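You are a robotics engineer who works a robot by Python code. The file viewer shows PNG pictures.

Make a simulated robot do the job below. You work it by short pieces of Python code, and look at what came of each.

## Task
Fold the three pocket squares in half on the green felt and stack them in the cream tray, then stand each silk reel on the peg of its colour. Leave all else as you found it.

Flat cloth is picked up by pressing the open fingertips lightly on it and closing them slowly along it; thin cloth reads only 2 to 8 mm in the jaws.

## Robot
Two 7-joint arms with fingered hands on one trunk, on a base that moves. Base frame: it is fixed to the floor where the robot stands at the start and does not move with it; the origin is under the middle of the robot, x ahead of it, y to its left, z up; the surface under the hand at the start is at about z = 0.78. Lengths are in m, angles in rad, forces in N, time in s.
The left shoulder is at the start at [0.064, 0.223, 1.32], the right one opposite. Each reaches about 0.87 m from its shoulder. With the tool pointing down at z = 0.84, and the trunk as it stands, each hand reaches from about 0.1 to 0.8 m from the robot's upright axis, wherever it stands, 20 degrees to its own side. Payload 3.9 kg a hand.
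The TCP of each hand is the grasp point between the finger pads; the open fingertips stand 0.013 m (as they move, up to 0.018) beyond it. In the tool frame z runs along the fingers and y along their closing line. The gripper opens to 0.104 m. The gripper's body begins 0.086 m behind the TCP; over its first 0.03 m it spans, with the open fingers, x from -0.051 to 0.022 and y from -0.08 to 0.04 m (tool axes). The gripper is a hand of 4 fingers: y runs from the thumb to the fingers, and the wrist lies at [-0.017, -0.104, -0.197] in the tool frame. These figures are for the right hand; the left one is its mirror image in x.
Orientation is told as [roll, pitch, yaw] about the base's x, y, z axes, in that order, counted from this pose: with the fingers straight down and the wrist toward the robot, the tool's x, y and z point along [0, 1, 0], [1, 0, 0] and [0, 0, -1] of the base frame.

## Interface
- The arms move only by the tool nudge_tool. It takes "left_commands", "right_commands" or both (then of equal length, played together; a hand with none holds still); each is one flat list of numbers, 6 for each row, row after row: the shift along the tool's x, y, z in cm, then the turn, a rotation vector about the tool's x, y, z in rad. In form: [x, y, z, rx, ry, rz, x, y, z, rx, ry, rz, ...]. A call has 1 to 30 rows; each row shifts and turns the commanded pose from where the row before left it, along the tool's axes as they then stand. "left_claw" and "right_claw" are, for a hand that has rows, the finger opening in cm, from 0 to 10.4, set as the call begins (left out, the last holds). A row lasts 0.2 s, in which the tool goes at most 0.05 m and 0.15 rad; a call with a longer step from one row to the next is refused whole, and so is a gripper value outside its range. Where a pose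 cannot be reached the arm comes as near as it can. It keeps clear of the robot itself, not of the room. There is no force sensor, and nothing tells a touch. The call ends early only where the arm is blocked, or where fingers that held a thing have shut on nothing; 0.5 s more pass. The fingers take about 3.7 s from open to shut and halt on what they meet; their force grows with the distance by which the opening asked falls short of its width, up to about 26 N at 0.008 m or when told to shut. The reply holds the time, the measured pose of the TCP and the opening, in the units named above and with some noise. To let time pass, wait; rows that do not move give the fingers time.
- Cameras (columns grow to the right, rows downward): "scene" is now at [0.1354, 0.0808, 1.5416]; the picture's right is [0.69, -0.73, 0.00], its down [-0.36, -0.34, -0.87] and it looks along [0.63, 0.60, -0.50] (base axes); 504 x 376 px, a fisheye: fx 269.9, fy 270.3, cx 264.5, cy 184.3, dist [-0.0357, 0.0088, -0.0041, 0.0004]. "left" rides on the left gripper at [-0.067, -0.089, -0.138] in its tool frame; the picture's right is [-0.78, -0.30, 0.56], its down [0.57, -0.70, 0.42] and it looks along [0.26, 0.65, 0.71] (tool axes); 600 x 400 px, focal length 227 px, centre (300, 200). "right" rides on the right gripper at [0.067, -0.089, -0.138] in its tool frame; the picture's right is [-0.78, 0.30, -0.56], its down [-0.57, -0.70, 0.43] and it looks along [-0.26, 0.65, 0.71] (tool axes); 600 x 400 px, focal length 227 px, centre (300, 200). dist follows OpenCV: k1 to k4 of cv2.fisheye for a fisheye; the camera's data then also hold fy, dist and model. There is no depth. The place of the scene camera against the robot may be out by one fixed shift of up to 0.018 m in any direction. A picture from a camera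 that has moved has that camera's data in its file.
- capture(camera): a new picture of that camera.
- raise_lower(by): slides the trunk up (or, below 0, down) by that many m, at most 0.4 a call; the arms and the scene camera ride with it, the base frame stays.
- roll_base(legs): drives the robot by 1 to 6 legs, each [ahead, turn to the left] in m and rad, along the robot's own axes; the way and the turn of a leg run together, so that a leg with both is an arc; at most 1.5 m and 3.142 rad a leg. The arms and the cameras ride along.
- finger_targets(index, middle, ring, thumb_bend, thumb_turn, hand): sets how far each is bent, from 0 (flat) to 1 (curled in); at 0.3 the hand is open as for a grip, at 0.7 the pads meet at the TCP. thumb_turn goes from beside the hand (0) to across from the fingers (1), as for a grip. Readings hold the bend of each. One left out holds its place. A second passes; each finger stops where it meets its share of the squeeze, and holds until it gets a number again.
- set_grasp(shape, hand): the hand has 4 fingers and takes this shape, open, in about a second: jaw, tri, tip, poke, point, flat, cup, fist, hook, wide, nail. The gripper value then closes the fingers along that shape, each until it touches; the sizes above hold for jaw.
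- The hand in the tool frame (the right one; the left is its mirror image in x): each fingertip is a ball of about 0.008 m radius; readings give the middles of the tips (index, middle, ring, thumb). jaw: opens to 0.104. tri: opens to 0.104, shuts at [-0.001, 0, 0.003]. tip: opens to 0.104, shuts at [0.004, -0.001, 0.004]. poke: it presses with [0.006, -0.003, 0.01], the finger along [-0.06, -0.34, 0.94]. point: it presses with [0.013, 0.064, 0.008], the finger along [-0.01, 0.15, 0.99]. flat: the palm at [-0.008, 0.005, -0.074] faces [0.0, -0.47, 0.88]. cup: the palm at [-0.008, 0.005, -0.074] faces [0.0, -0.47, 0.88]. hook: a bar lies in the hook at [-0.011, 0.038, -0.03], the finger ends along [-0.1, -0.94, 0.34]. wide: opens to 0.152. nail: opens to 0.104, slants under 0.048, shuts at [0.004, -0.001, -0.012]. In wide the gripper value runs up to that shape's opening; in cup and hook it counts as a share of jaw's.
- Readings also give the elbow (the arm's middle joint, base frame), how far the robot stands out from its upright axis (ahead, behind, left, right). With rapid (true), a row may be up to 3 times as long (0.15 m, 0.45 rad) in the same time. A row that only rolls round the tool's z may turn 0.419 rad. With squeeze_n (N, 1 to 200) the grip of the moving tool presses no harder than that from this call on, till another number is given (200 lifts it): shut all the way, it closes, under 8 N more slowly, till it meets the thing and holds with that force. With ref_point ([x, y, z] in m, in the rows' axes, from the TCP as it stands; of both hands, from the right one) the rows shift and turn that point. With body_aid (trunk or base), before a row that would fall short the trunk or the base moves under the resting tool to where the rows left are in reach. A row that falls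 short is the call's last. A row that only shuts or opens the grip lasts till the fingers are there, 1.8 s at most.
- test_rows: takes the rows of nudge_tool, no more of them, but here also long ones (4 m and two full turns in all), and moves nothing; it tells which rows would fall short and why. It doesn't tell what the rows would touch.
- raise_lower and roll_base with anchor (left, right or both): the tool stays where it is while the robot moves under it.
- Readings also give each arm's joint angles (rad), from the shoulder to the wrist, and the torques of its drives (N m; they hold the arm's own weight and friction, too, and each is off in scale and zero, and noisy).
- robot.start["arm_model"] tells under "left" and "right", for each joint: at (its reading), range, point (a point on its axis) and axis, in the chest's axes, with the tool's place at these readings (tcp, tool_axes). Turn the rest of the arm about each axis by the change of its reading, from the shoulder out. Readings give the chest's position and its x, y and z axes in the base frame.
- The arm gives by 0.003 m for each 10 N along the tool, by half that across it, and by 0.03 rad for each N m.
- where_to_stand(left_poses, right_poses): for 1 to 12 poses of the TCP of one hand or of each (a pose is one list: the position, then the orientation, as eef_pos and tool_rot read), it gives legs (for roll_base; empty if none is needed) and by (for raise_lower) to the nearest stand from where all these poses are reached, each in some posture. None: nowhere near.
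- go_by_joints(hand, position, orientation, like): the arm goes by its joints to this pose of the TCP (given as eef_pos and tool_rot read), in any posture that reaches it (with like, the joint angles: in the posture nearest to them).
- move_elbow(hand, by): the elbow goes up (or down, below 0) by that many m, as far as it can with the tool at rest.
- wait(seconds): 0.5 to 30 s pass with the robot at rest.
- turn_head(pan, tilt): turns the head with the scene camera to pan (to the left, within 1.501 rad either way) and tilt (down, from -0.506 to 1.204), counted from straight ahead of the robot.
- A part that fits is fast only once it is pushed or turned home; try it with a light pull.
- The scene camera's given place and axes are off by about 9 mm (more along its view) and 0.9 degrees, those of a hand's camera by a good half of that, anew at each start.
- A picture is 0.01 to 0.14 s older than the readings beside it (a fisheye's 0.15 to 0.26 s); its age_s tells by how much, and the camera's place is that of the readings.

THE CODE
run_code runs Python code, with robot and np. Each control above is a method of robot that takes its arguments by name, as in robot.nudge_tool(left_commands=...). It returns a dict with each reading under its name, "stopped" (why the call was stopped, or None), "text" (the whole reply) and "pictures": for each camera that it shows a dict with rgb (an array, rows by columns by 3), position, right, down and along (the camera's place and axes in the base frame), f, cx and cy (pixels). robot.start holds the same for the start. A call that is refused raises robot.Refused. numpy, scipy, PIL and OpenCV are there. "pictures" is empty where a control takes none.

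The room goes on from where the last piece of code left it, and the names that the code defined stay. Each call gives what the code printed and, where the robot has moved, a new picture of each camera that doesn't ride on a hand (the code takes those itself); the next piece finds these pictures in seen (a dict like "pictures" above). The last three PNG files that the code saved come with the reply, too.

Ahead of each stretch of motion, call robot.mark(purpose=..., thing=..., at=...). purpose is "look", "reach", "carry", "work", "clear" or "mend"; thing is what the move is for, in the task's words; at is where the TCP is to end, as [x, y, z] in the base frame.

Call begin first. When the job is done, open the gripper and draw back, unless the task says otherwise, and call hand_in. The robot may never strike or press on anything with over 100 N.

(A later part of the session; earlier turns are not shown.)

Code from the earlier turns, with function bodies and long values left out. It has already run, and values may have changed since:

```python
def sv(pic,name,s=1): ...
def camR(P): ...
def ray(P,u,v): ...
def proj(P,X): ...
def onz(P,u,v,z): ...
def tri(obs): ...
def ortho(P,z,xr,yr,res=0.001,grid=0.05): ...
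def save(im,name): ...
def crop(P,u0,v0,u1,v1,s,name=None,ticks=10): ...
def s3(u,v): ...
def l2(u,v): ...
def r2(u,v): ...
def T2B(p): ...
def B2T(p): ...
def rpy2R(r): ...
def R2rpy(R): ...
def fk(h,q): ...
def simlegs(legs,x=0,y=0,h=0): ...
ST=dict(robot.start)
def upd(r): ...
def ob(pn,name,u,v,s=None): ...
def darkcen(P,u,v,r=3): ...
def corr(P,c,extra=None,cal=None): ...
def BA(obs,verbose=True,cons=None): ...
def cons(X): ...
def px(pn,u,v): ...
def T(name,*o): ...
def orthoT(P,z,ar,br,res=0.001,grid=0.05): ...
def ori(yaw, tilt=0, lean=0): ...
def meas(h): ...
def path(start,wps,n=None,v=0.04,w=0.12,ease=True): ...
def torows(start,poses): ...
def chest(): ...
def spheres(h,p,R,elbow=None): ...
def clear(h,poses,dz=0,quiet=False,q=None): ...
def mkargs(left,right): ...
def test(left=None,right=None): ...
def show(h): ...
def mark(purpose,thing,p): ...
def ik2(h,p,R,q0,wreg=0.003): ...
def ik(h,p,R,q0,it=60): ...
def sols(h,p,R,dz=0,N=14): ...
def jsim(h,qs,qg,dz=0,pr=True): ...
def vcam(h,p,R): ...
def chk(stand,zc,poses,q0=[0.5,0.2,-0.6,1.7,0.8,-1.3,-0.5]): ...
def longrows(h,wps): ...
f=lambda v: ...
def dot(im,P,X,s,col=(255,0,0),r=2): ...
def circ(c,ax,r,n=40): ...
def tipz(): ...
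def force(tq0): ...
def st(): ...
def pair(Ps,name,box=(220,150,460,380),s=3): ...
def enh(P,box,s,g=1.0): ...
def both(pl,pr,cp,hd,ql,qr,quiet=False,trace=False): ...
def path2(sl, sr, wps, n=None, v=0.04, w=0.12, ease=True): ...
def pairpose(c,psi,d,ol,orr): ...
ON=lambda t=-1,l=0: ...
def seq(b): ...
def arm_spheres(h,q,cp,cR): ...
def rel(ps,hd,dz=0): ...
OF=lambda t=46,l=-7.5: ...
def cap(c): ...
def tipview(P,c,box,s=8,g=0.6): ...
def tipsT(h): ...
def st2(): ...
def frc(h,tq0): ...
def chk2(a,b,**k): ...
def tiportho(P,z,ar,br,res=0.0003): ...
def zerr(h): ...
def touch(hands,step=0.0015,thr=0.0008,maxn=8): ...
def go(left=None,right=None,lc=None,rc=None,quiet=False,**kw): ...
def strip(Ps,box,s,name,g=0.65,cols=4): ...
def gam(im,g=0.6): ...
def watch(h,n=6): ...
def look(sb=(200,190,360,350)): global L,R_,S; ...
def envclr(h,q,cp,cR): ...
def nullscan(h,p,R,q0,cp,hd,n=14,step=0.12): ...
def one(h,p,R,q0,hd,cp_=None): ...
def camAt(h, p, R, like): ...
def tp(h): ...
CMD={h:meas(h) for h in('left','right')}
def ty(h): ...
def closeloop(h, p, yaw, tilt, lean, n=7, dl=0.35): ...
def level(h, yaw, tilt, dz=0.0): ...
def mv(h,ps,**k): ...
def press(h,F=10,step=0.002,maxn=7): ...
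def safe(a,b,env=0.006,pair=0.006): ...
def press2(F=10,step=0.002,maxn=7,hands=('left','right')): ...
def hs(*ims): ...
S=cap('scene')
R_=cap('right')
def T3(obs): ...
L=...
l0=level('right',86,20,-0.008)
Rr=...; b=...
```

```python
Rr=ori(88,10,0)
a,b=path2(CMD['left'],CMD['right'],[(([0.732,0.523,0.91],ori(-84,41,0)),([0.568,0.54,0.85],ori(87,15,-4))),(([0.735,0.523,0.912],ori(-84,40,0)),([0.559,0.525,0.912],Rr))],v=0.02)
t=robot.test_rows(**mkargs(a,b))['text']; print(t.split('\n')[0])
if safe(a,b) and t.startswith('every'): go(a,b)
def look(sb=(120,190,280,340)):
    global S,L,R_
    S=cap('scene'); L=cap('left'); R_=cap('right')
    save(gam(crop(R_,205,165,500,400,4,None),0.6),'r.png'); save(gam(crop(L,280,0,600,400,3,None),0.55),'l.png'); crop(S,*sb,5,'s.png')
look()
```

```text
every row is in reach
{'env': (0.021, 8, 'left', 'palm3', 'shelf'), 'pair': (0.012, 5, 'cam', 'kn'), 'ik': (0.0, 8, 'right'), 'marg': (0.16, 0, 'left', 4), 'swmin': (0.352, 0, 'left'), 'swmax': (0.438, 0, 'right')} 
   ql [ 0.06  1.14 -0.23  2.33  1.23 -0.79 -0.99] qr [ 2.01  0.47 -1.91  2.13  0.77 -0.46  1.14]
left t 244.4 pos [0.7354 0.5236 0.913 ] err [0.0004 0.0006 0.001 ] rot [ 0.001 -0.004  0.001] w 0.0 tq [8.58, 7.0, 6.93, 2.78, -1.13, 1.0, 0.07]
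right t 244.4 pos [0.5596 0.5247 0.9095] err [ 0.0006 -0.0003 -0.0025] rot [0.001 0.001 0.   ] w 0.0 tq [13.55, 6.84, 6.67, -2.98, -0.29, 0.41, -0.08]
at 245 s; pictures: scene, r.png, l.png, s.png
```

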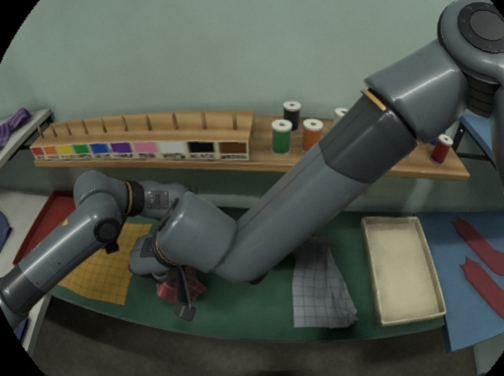

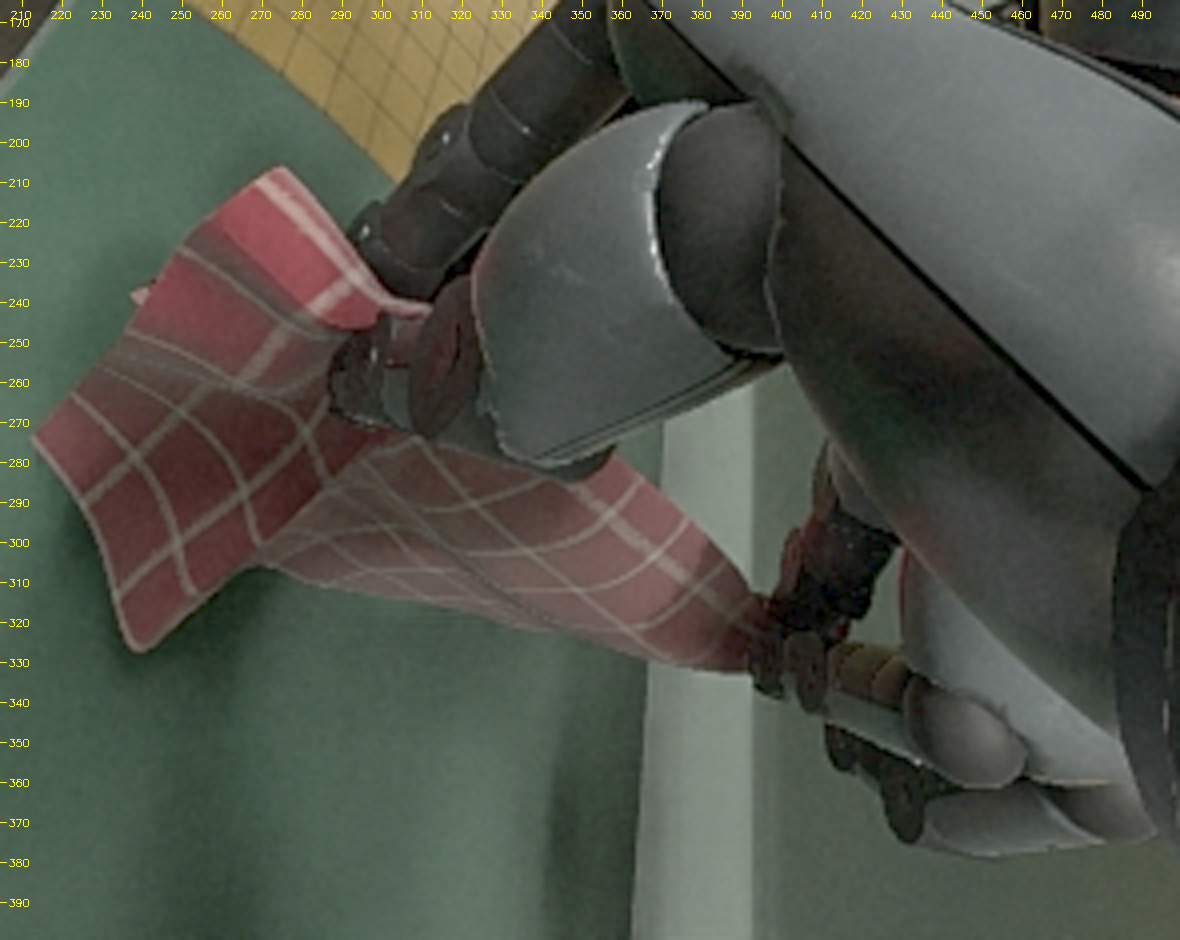

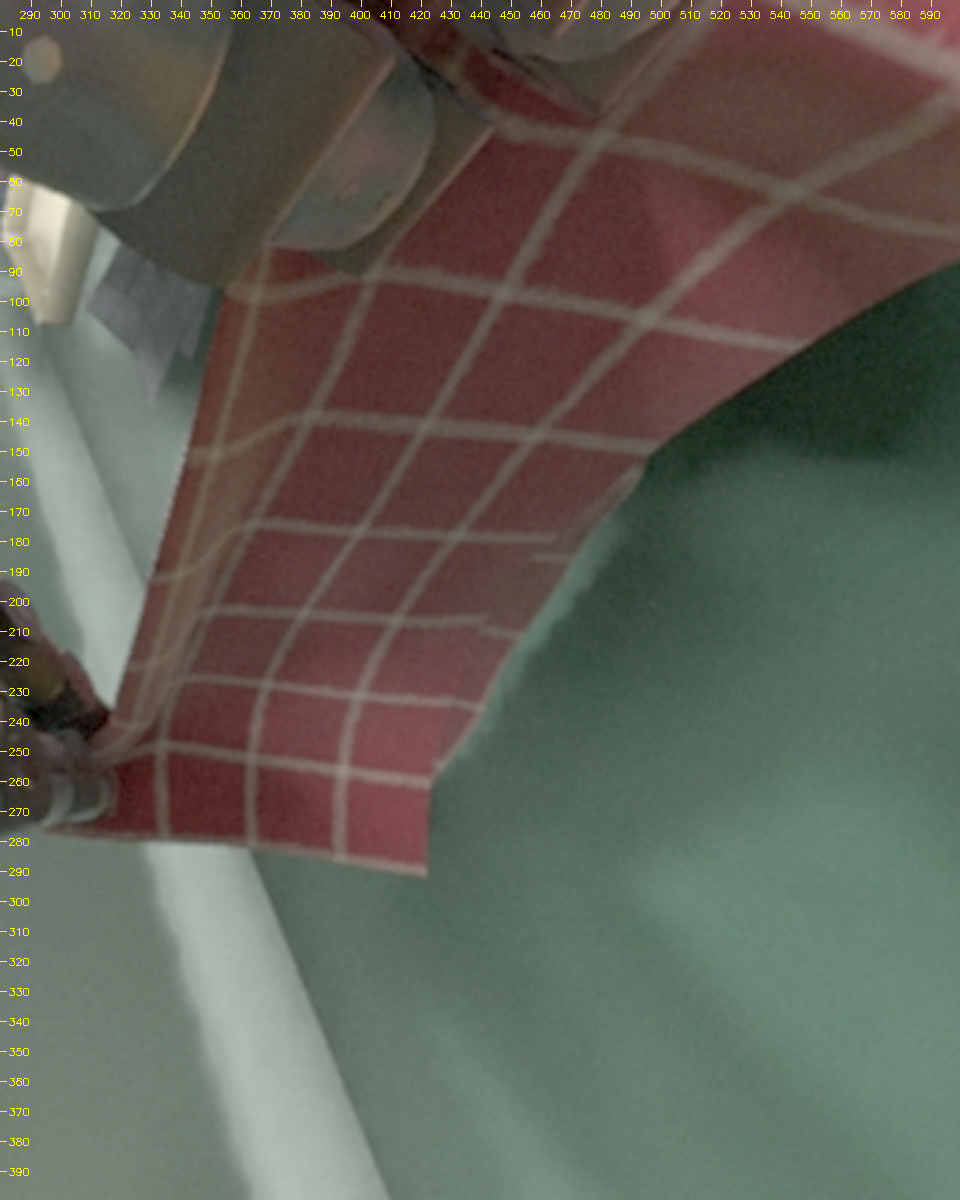

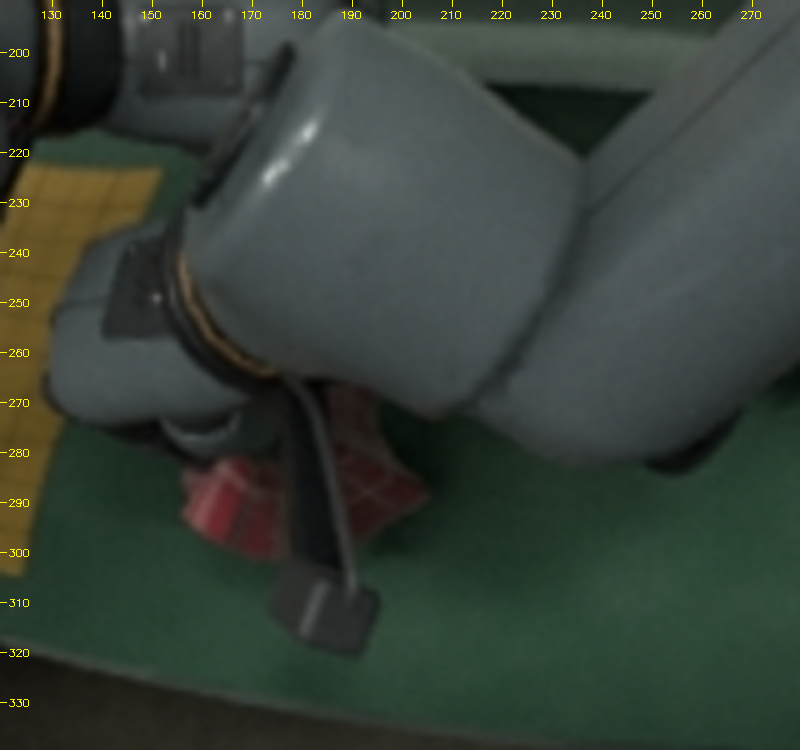

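```python
Rr=ori(88,-15,0)
a,b=path2(CMD['left'],CMD['right'],[(([0.735,0.523,0.915],ori(-84,41,0)),([0.56,0.523,0.92],Rr))],v=0.02)
t=robot.test_rows(**mkargs(a,b))['text']; print(t.split('\n')[0])
if safe(a,b) and t.startswith('every'): go(a,b); look()
```

```text
every row is in reach
{'env': (0.02, 5, 'left', 'palm3', 'shelf'), 'pair': (0.012, 5, 'palm', 'kn'), 'ik': (0.0001, 4, 'right'), 'marg': (0.18, 1, 'left', 4), 'swmin': (0.357, 3, 'left'), 'swmax': (0.452, 5, 'right')} 
   ql [ 0.05  1.14 -0.23  2.33  1.22 -0.77 -0.99] qr [ 2.32  0.31 -2.25  1.93  0.95  0.34  1.41]
left t 247.0 pos [0.735  0.5242 0.9157] err [-0.      0.0012  0.0007] rot [-0.004  0.002 -0.002] w 0.0 tq [8.55, 5.78, 6.77, 3.33, -1.04, 1.05, 0.02]
right t 247.0 pos [0.5601 0.5226 0.9178] err [ 0.0001 -0.0004 -0.0022] rot [0.003 0.    0.001] w 0.0 tq [14.09, 8.36, 4.87, -4.76, 0.17, 0.53, -0.05]
at 247 s; pictures: scene, r.png, l.png, s.png
```

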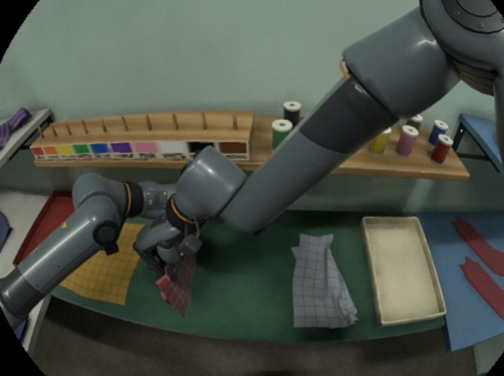

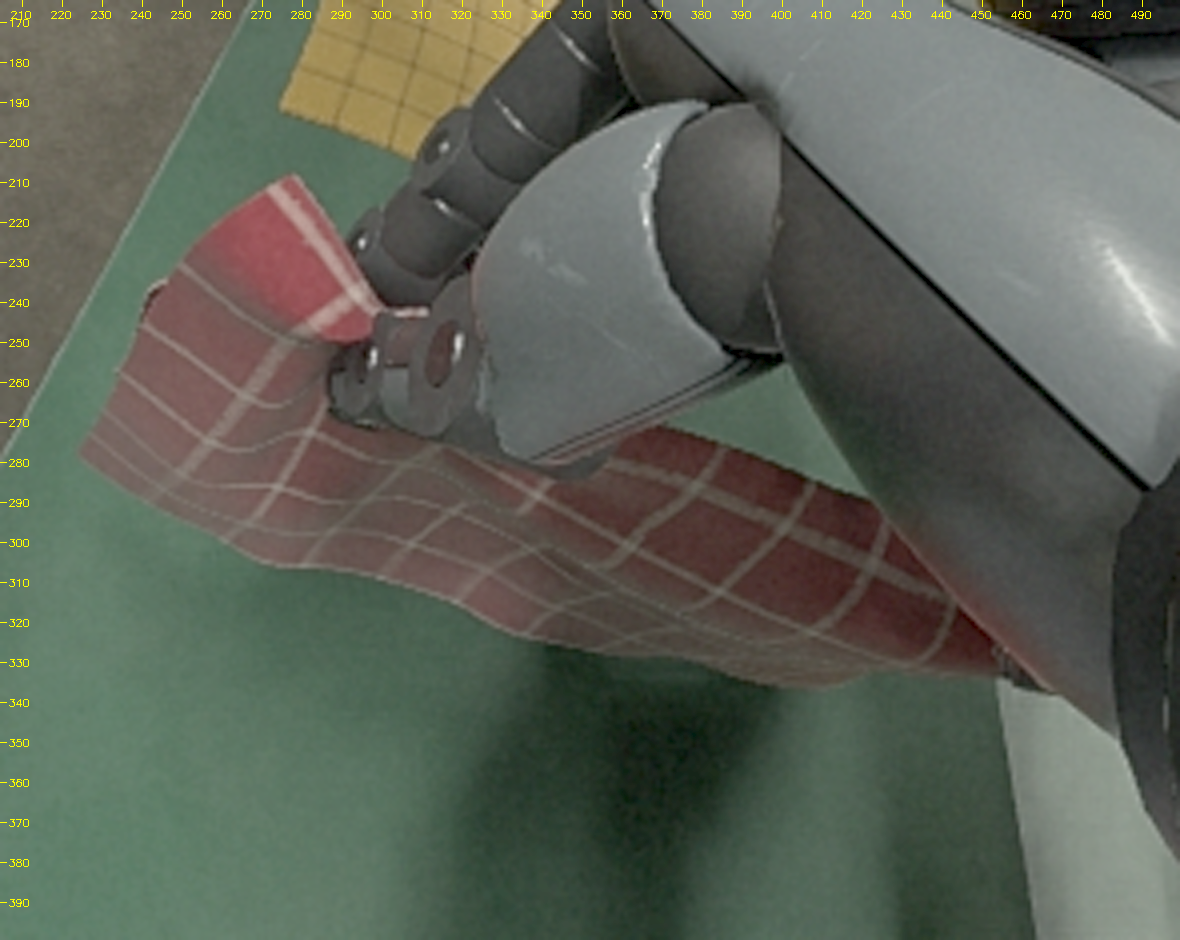

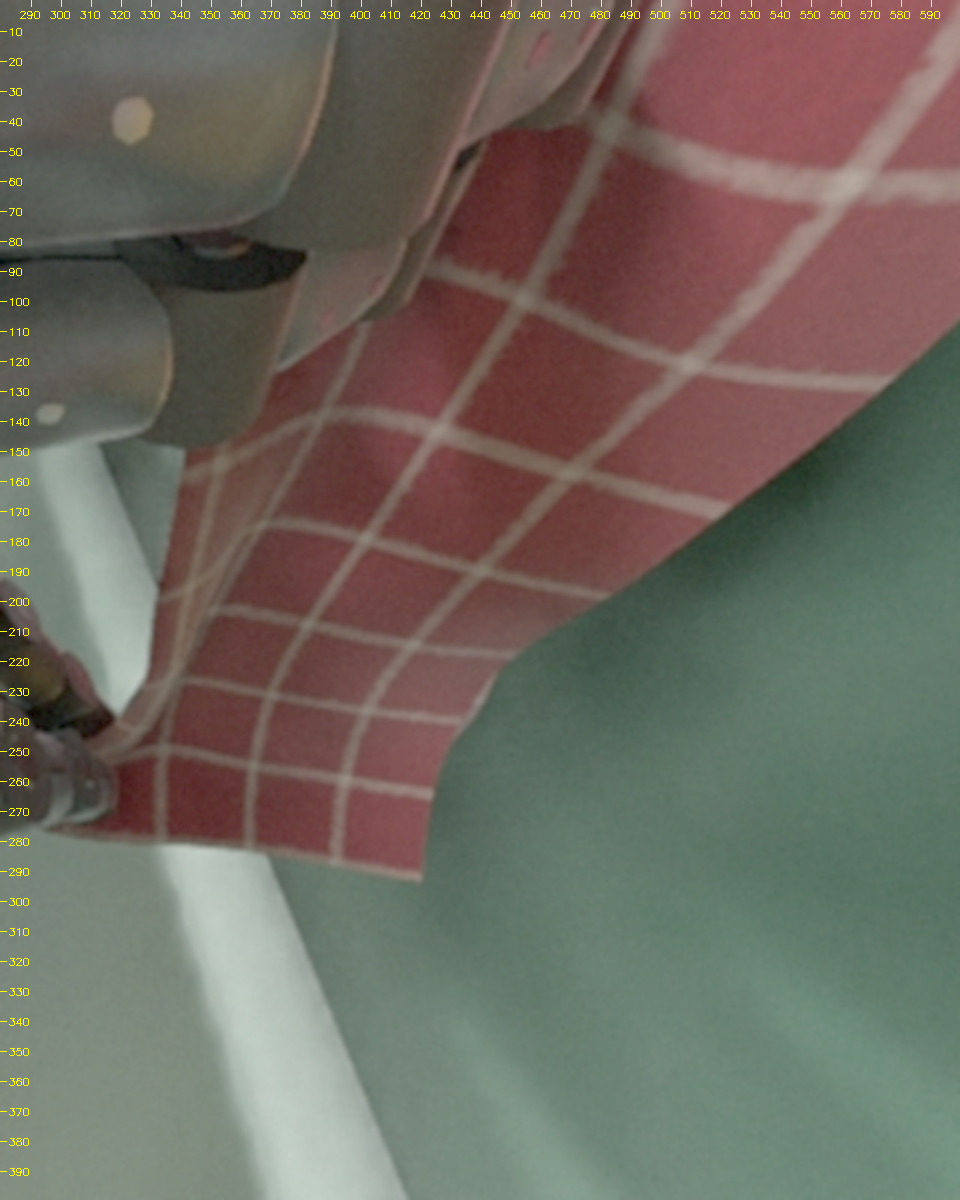

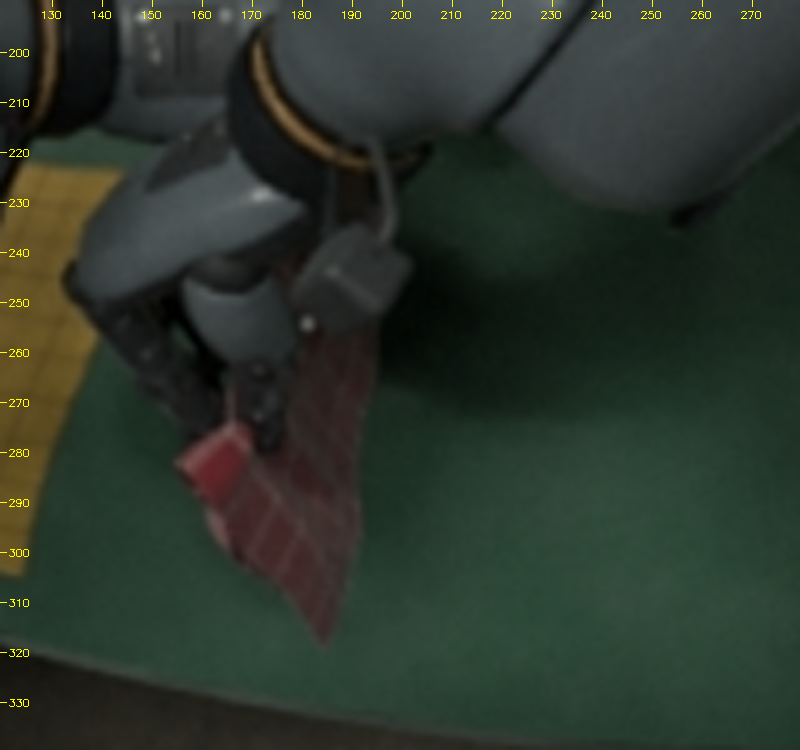

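```python
mark('work','red pocket square',[0.745,0.415,0.808])
a,b=path2(CMD['left'],CMD['right'],[(([0.739,0.50,0.895],ori(-84,39,0)),([0.564,0.50,0.898],ori(88,-14,0))),(([0.744,0.455,0.872],ori(-84,36,0)),([0.569,0.455,0.875],ori(88,-12,0))),(([0.746,0.425,0.84],ori(-84,31,0)),([0.571,0.425,0.843],ori(88,-9,0)))],v=0.016)
t=robot.test_rows(**mkargs(a,b))['text']; print(t.split('\n')[0])
if safe(a,b) and t.startswith('every'): go(a,b); look((140,190,300,340))
```

```text
every row is in reach
{'env': (0.022, 0, 'left', 'palm3', 'shelf'), 'pair': (0.013, 0, 'palm2', 'palm2'), 'ik': (0.0, 9, 'right'), 'marg': (0.18, 0, 'left', 4), 'swmin': (0.358, 0, 'left'), 'swmax': (0.45, 0, 'right')} 
   ql [ 0.3   0.85 -0.61  2.17  0.91 -0.91 -0.77] qr [ 1.93  0.63 -2.22  2.12  0.64  0.01  1.19]
left t 249.8 pos [0.746  0.426  0.8405] err [-0.      0.001   0.0005] rot [-0.003 -0.003 -0.001] w 0.0 tq [11.46, 4.16, 5.73, 5.43, -0.95, 0.76, 0.15]
right t 249.8 pos [0.5708 0.4251 0.8413] err [-0.0002  0.0001 -0.0017] rot [-0.002  0.     0.002] w 0.0 tq [15.2, 4.05, 6.09, -1.69, -0.21, 0.63, 0.0]
at 250 s; pictures: scene, r.png, l.png, s.png
```

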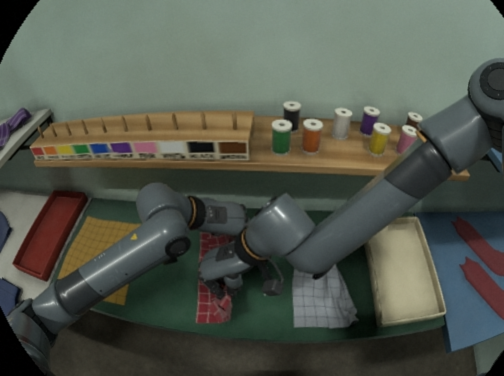

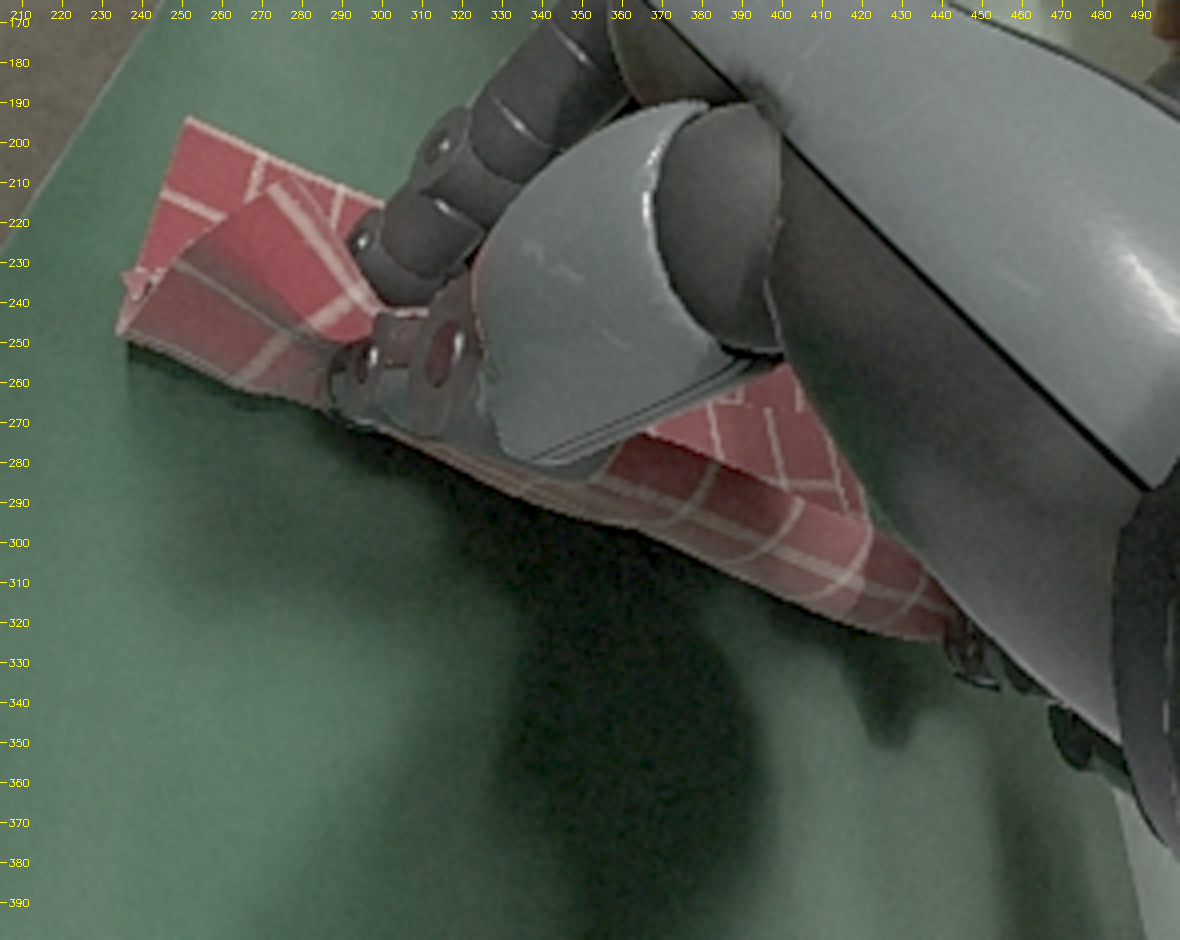

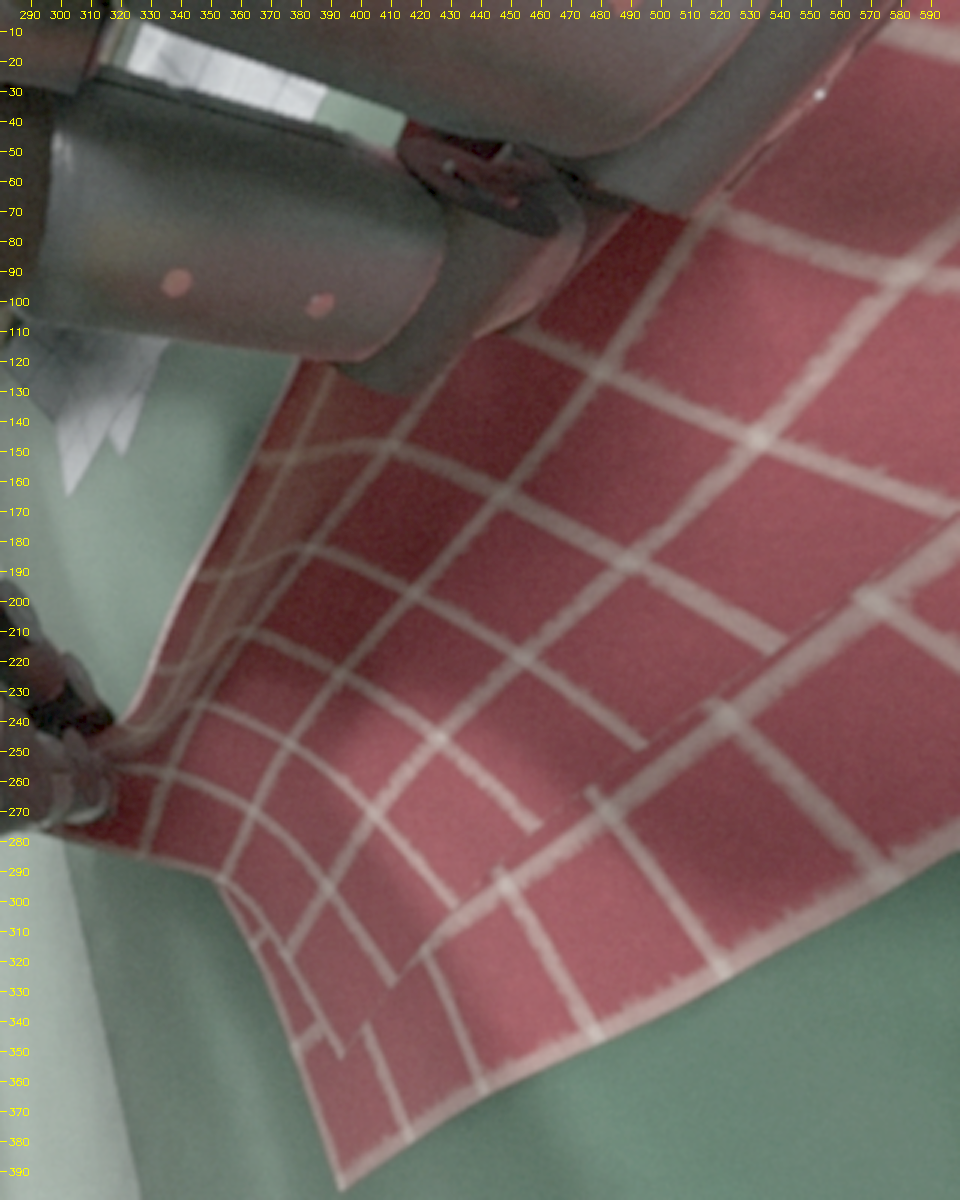

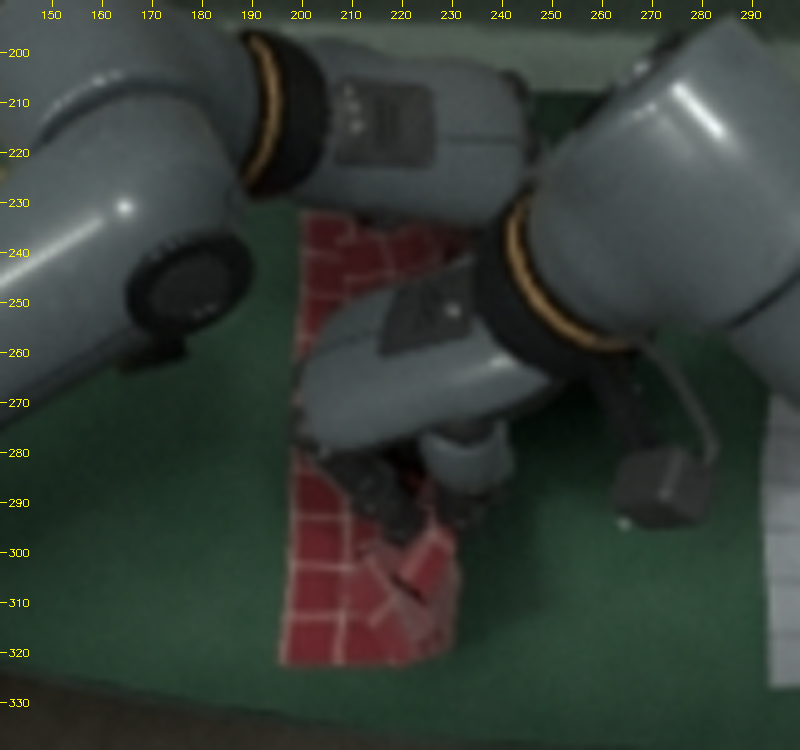

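```python
save(gam(crop(R_,225,185,315,275,11,None),0.6),'r.png'); save(gam(crop(S,188,280,245,330,16,None),0.7),'s.png')
o1=orthoT(L,0.78,(0.55,0.80),(0.38,0.56),0.0003,0.025); save(gam(o1,0.6),'o.png')
```

```text
at 250 s; pictures: r.png, s.png, o.png
```

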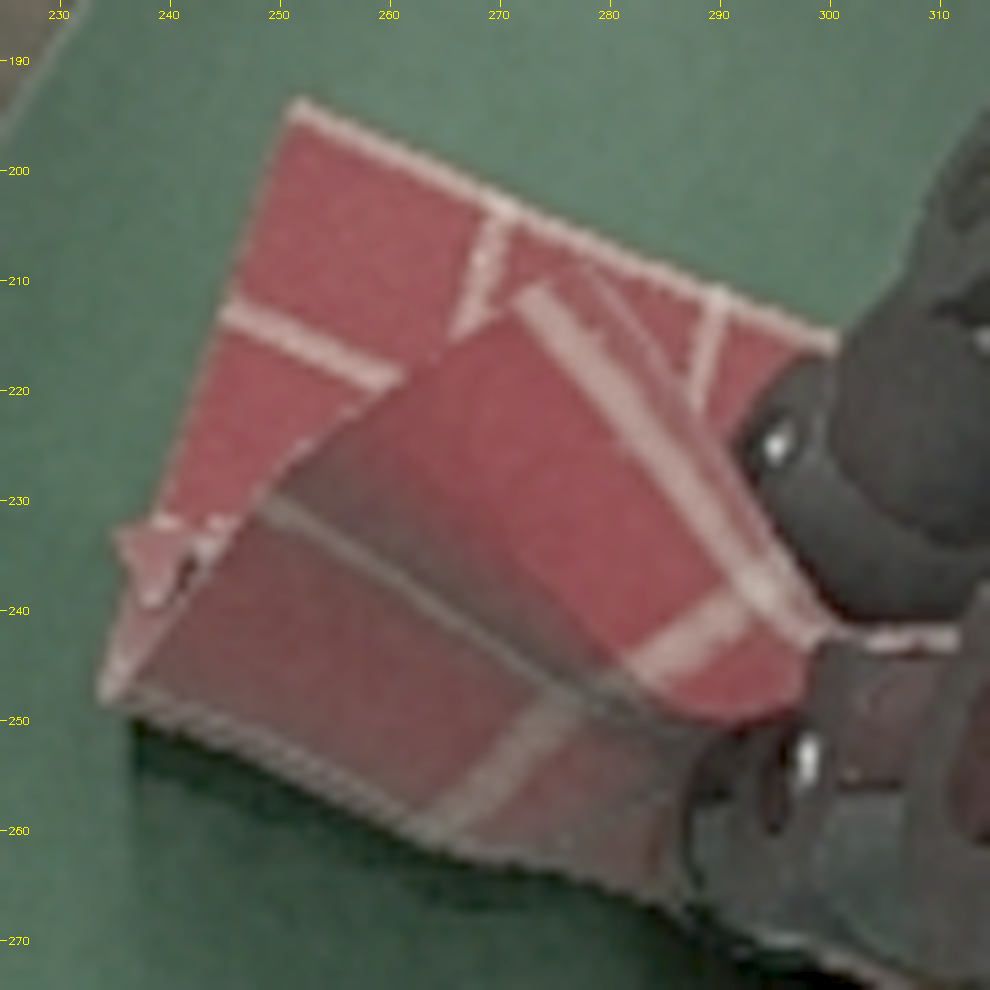

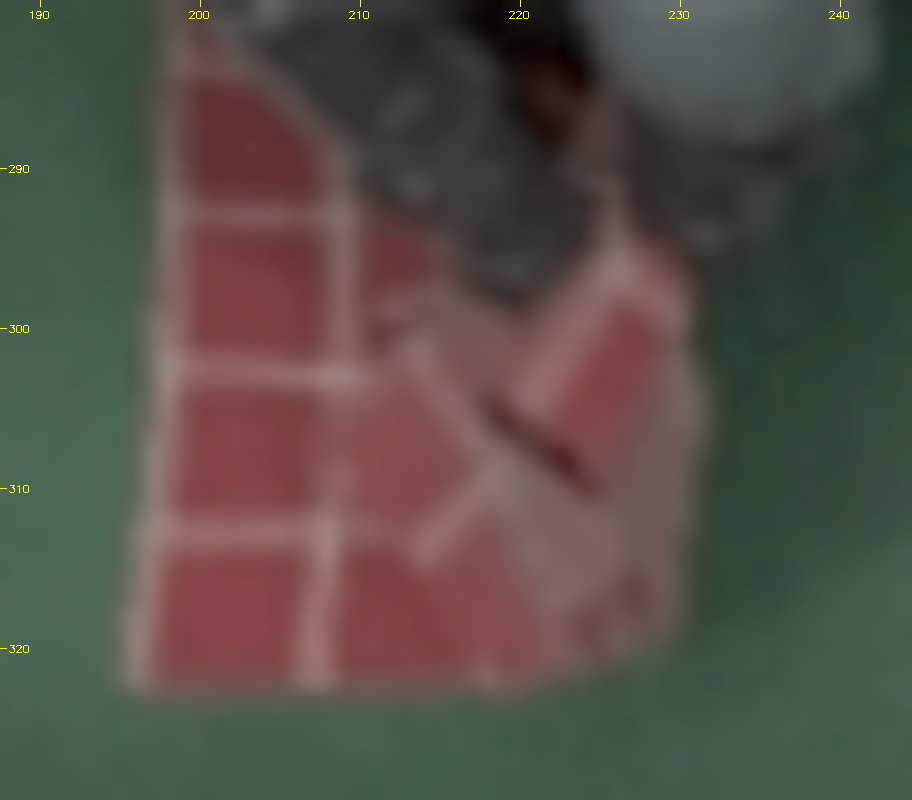

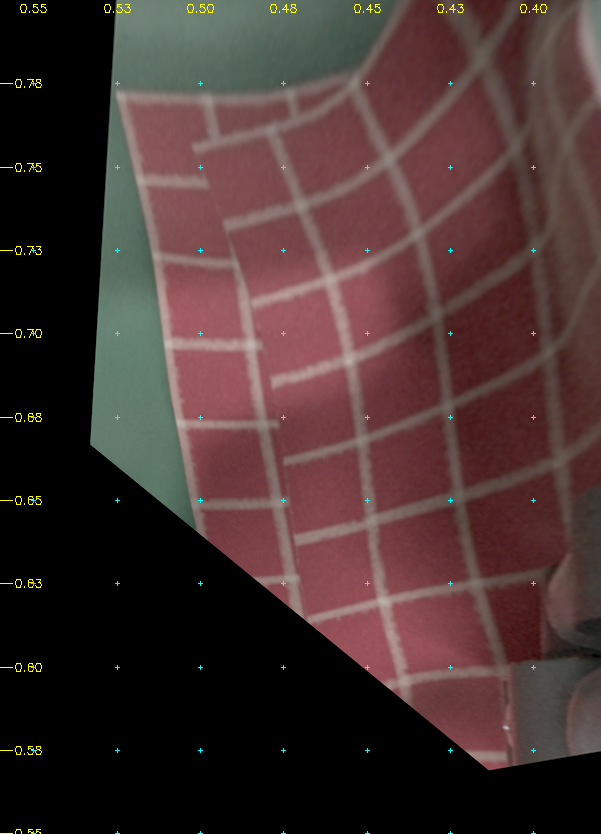

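```python
mark('work','red pocket square',[0.746,0.44,0.806])
a,b=path2(CMD['left'],CMD['right'],[(([0.746,0.46,0.872],ori(-84,36,0)),([0.571,0.45,0.872],ori(88,-13,0))),(([0.746,0.50,0.88],ori(-84,37,0)),([0.571,0.485,0.874],ori(88,-15,0)))],v=0.016)
t=robot.test_rows(**mkargs(a,b))['text']; print(t.split('\n')[0])
if safe(a,b) and t.startswith('every'): go(a,b); look((140,190,300,340))
```

```text
every row is in reach
{'env': (0.025, 1, 'left', 'wrist', 'shelf'), 'pair': (0.016, 7, 'palm2', 'palm2'), 'ik': (0.0, 7, 'right'), 'marg': (0.26, 4, 'left', 4), 'swmin': (0.374, 4, 'left'), 'swmax': (0.442, 7, 'right')} 
   ql [ 0.16  1.07 -0.39  2.25  1.14 -0.8  -0.94] qr [ 2.13  0.41 -2.26  1.95  0.83  0.24  1.32]
left t 252.1 pos [0.7462 0.5008 0.8806] err [0.0002 0.0008 0.0006] rot [-0.001  0.001  0.002] w 0.0 tq [10.04, 5.79, 7.33, 3.86, -1.16, 1.12, 0.03]
right t 252.1 pos [0.5716 0.4845 0.8715] err [ 0.0006 -0.0005 -0.0025] rot [ 0.001 -0.007 -0.002] w 0.0 tq [14.5, 7.13, 5.54, -2.91, 0.01, 0.73, -0.08]
at 252 s; pictures: scene, r.png, l.png, s.png
```

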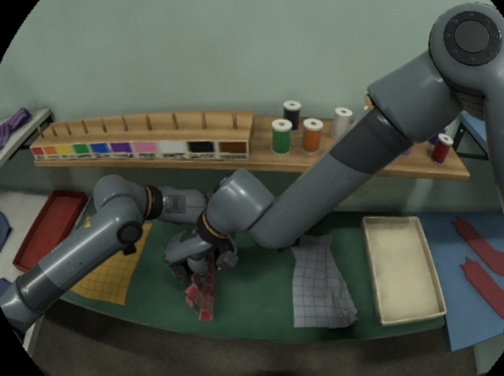

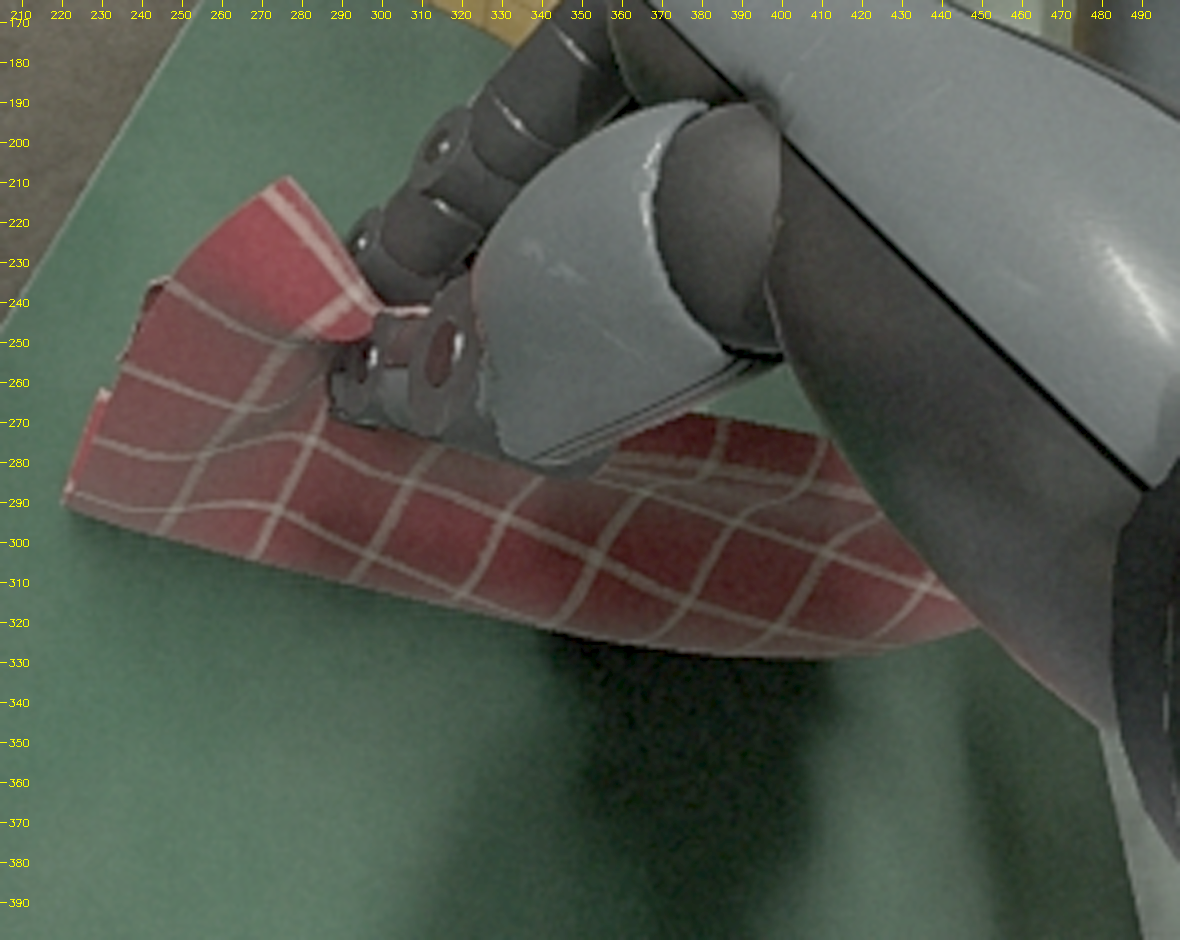

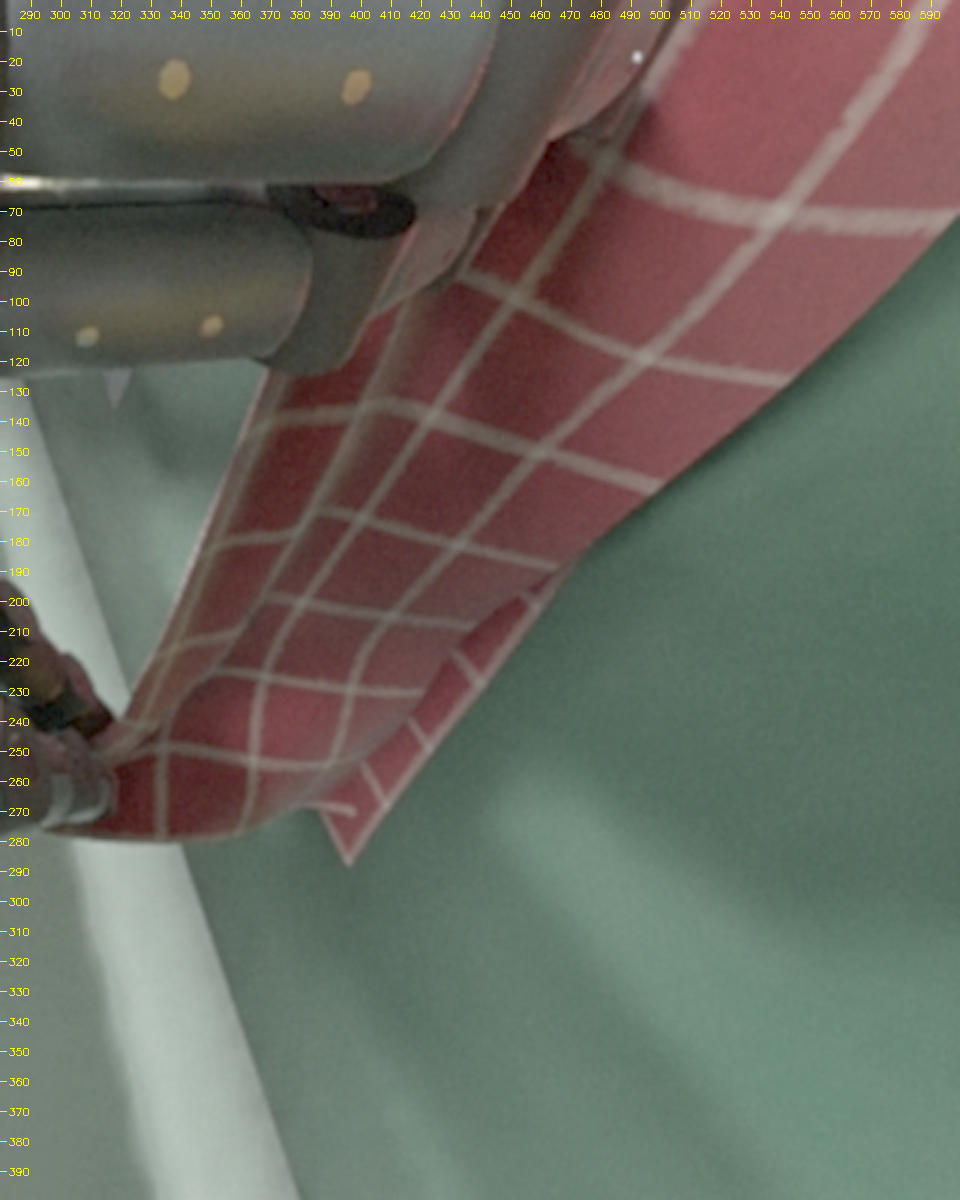

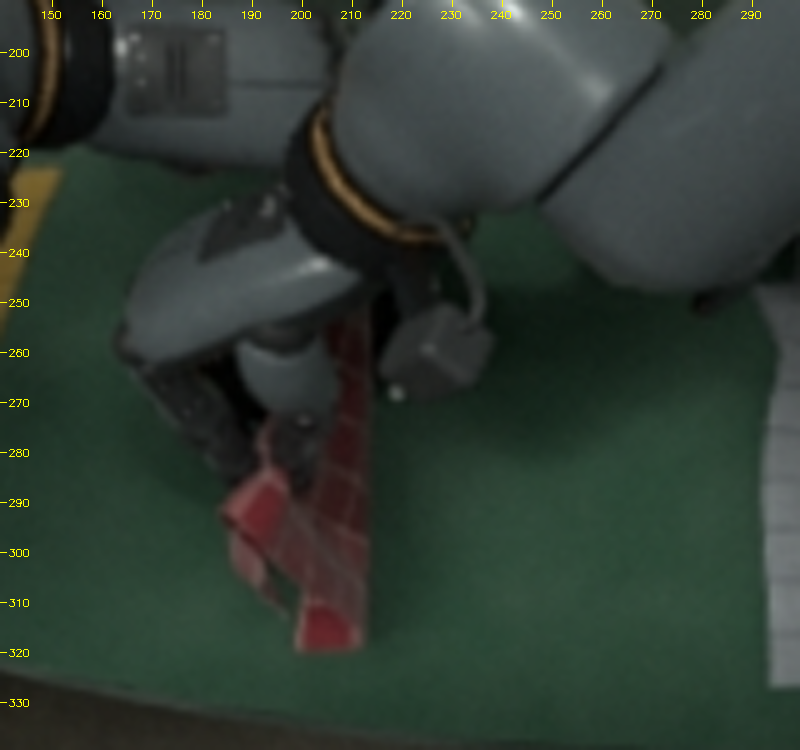

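```python
a,b=path2(CMD['left'],CMD['right'],[(([0.746,0.508,0.894],ori(-84,39,0)),([0.571,0.488,0.880],ori(88,-15,0))),(([0.746,0.503,0.878],ori(-84,37,0)),([0.571,0.480,0.868],ori(88,-14,0))),(([0.746,0.47,0.85],ori(-84,32,0)),([0.571,0.45,0.846],ori(88,-10,0))),(([0.746,0.438,0.808],ori(-84,22,0)),([0.571,0.415,0.807],ori(88,-3,0)))],v=0.012)
t=robot.test_rows(**mkargs(a,b))['text']; print(t.split('\n')[0])
if safe(a,b) and t.startswith('every'): go(a,b); look((140,190,300,340))
o1=orthoT(L,0.78,(0.55,0.80),(0.38,0.56),0.0003,0.025); save(gam(o1,0.6),'l.png')
```

```text
every row is in reach
{'env': (0.019, 9, 'left', 'wrist', 'shelf'), 'pair': (0.015, 1, 'palm2', 'palm2'), 'ik': (0.0, 12, 'right'), 'marg': (0.24, 1, 'left', 4), 'swmin': (0.371, 1, 'left'), 'swmax': (0.442, 1, 'right')} 
   ql [ 0.36  0.86 -0.63  2.05  1.09 -0.96 -0.81] qr [ 1.7   0.7  -2.11  2.15  0.58 -0.23  1.01]
left t 255.0 pos [0.7458 0.438  0.8086] err [-0.0002  0.      0.0006] rot [-0.004 -0.003  0.003] w 0.0 tq [11.85, 4.18, 6.4, 4.64, -0.83, 0.75, 0.07]
right t 255.0 pos [0.5712 0.4148 0.806 ] err [ 0.0002 -0.0002 -0.001 ] rot [-0.002 -0.    -0.001] w 0.0 tq [14.42, 3.38, 5.98, 0.09, -0.26, 0.39, -0.1]
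at 255 s; pictures: scene, r.png, s.png, l.png
```

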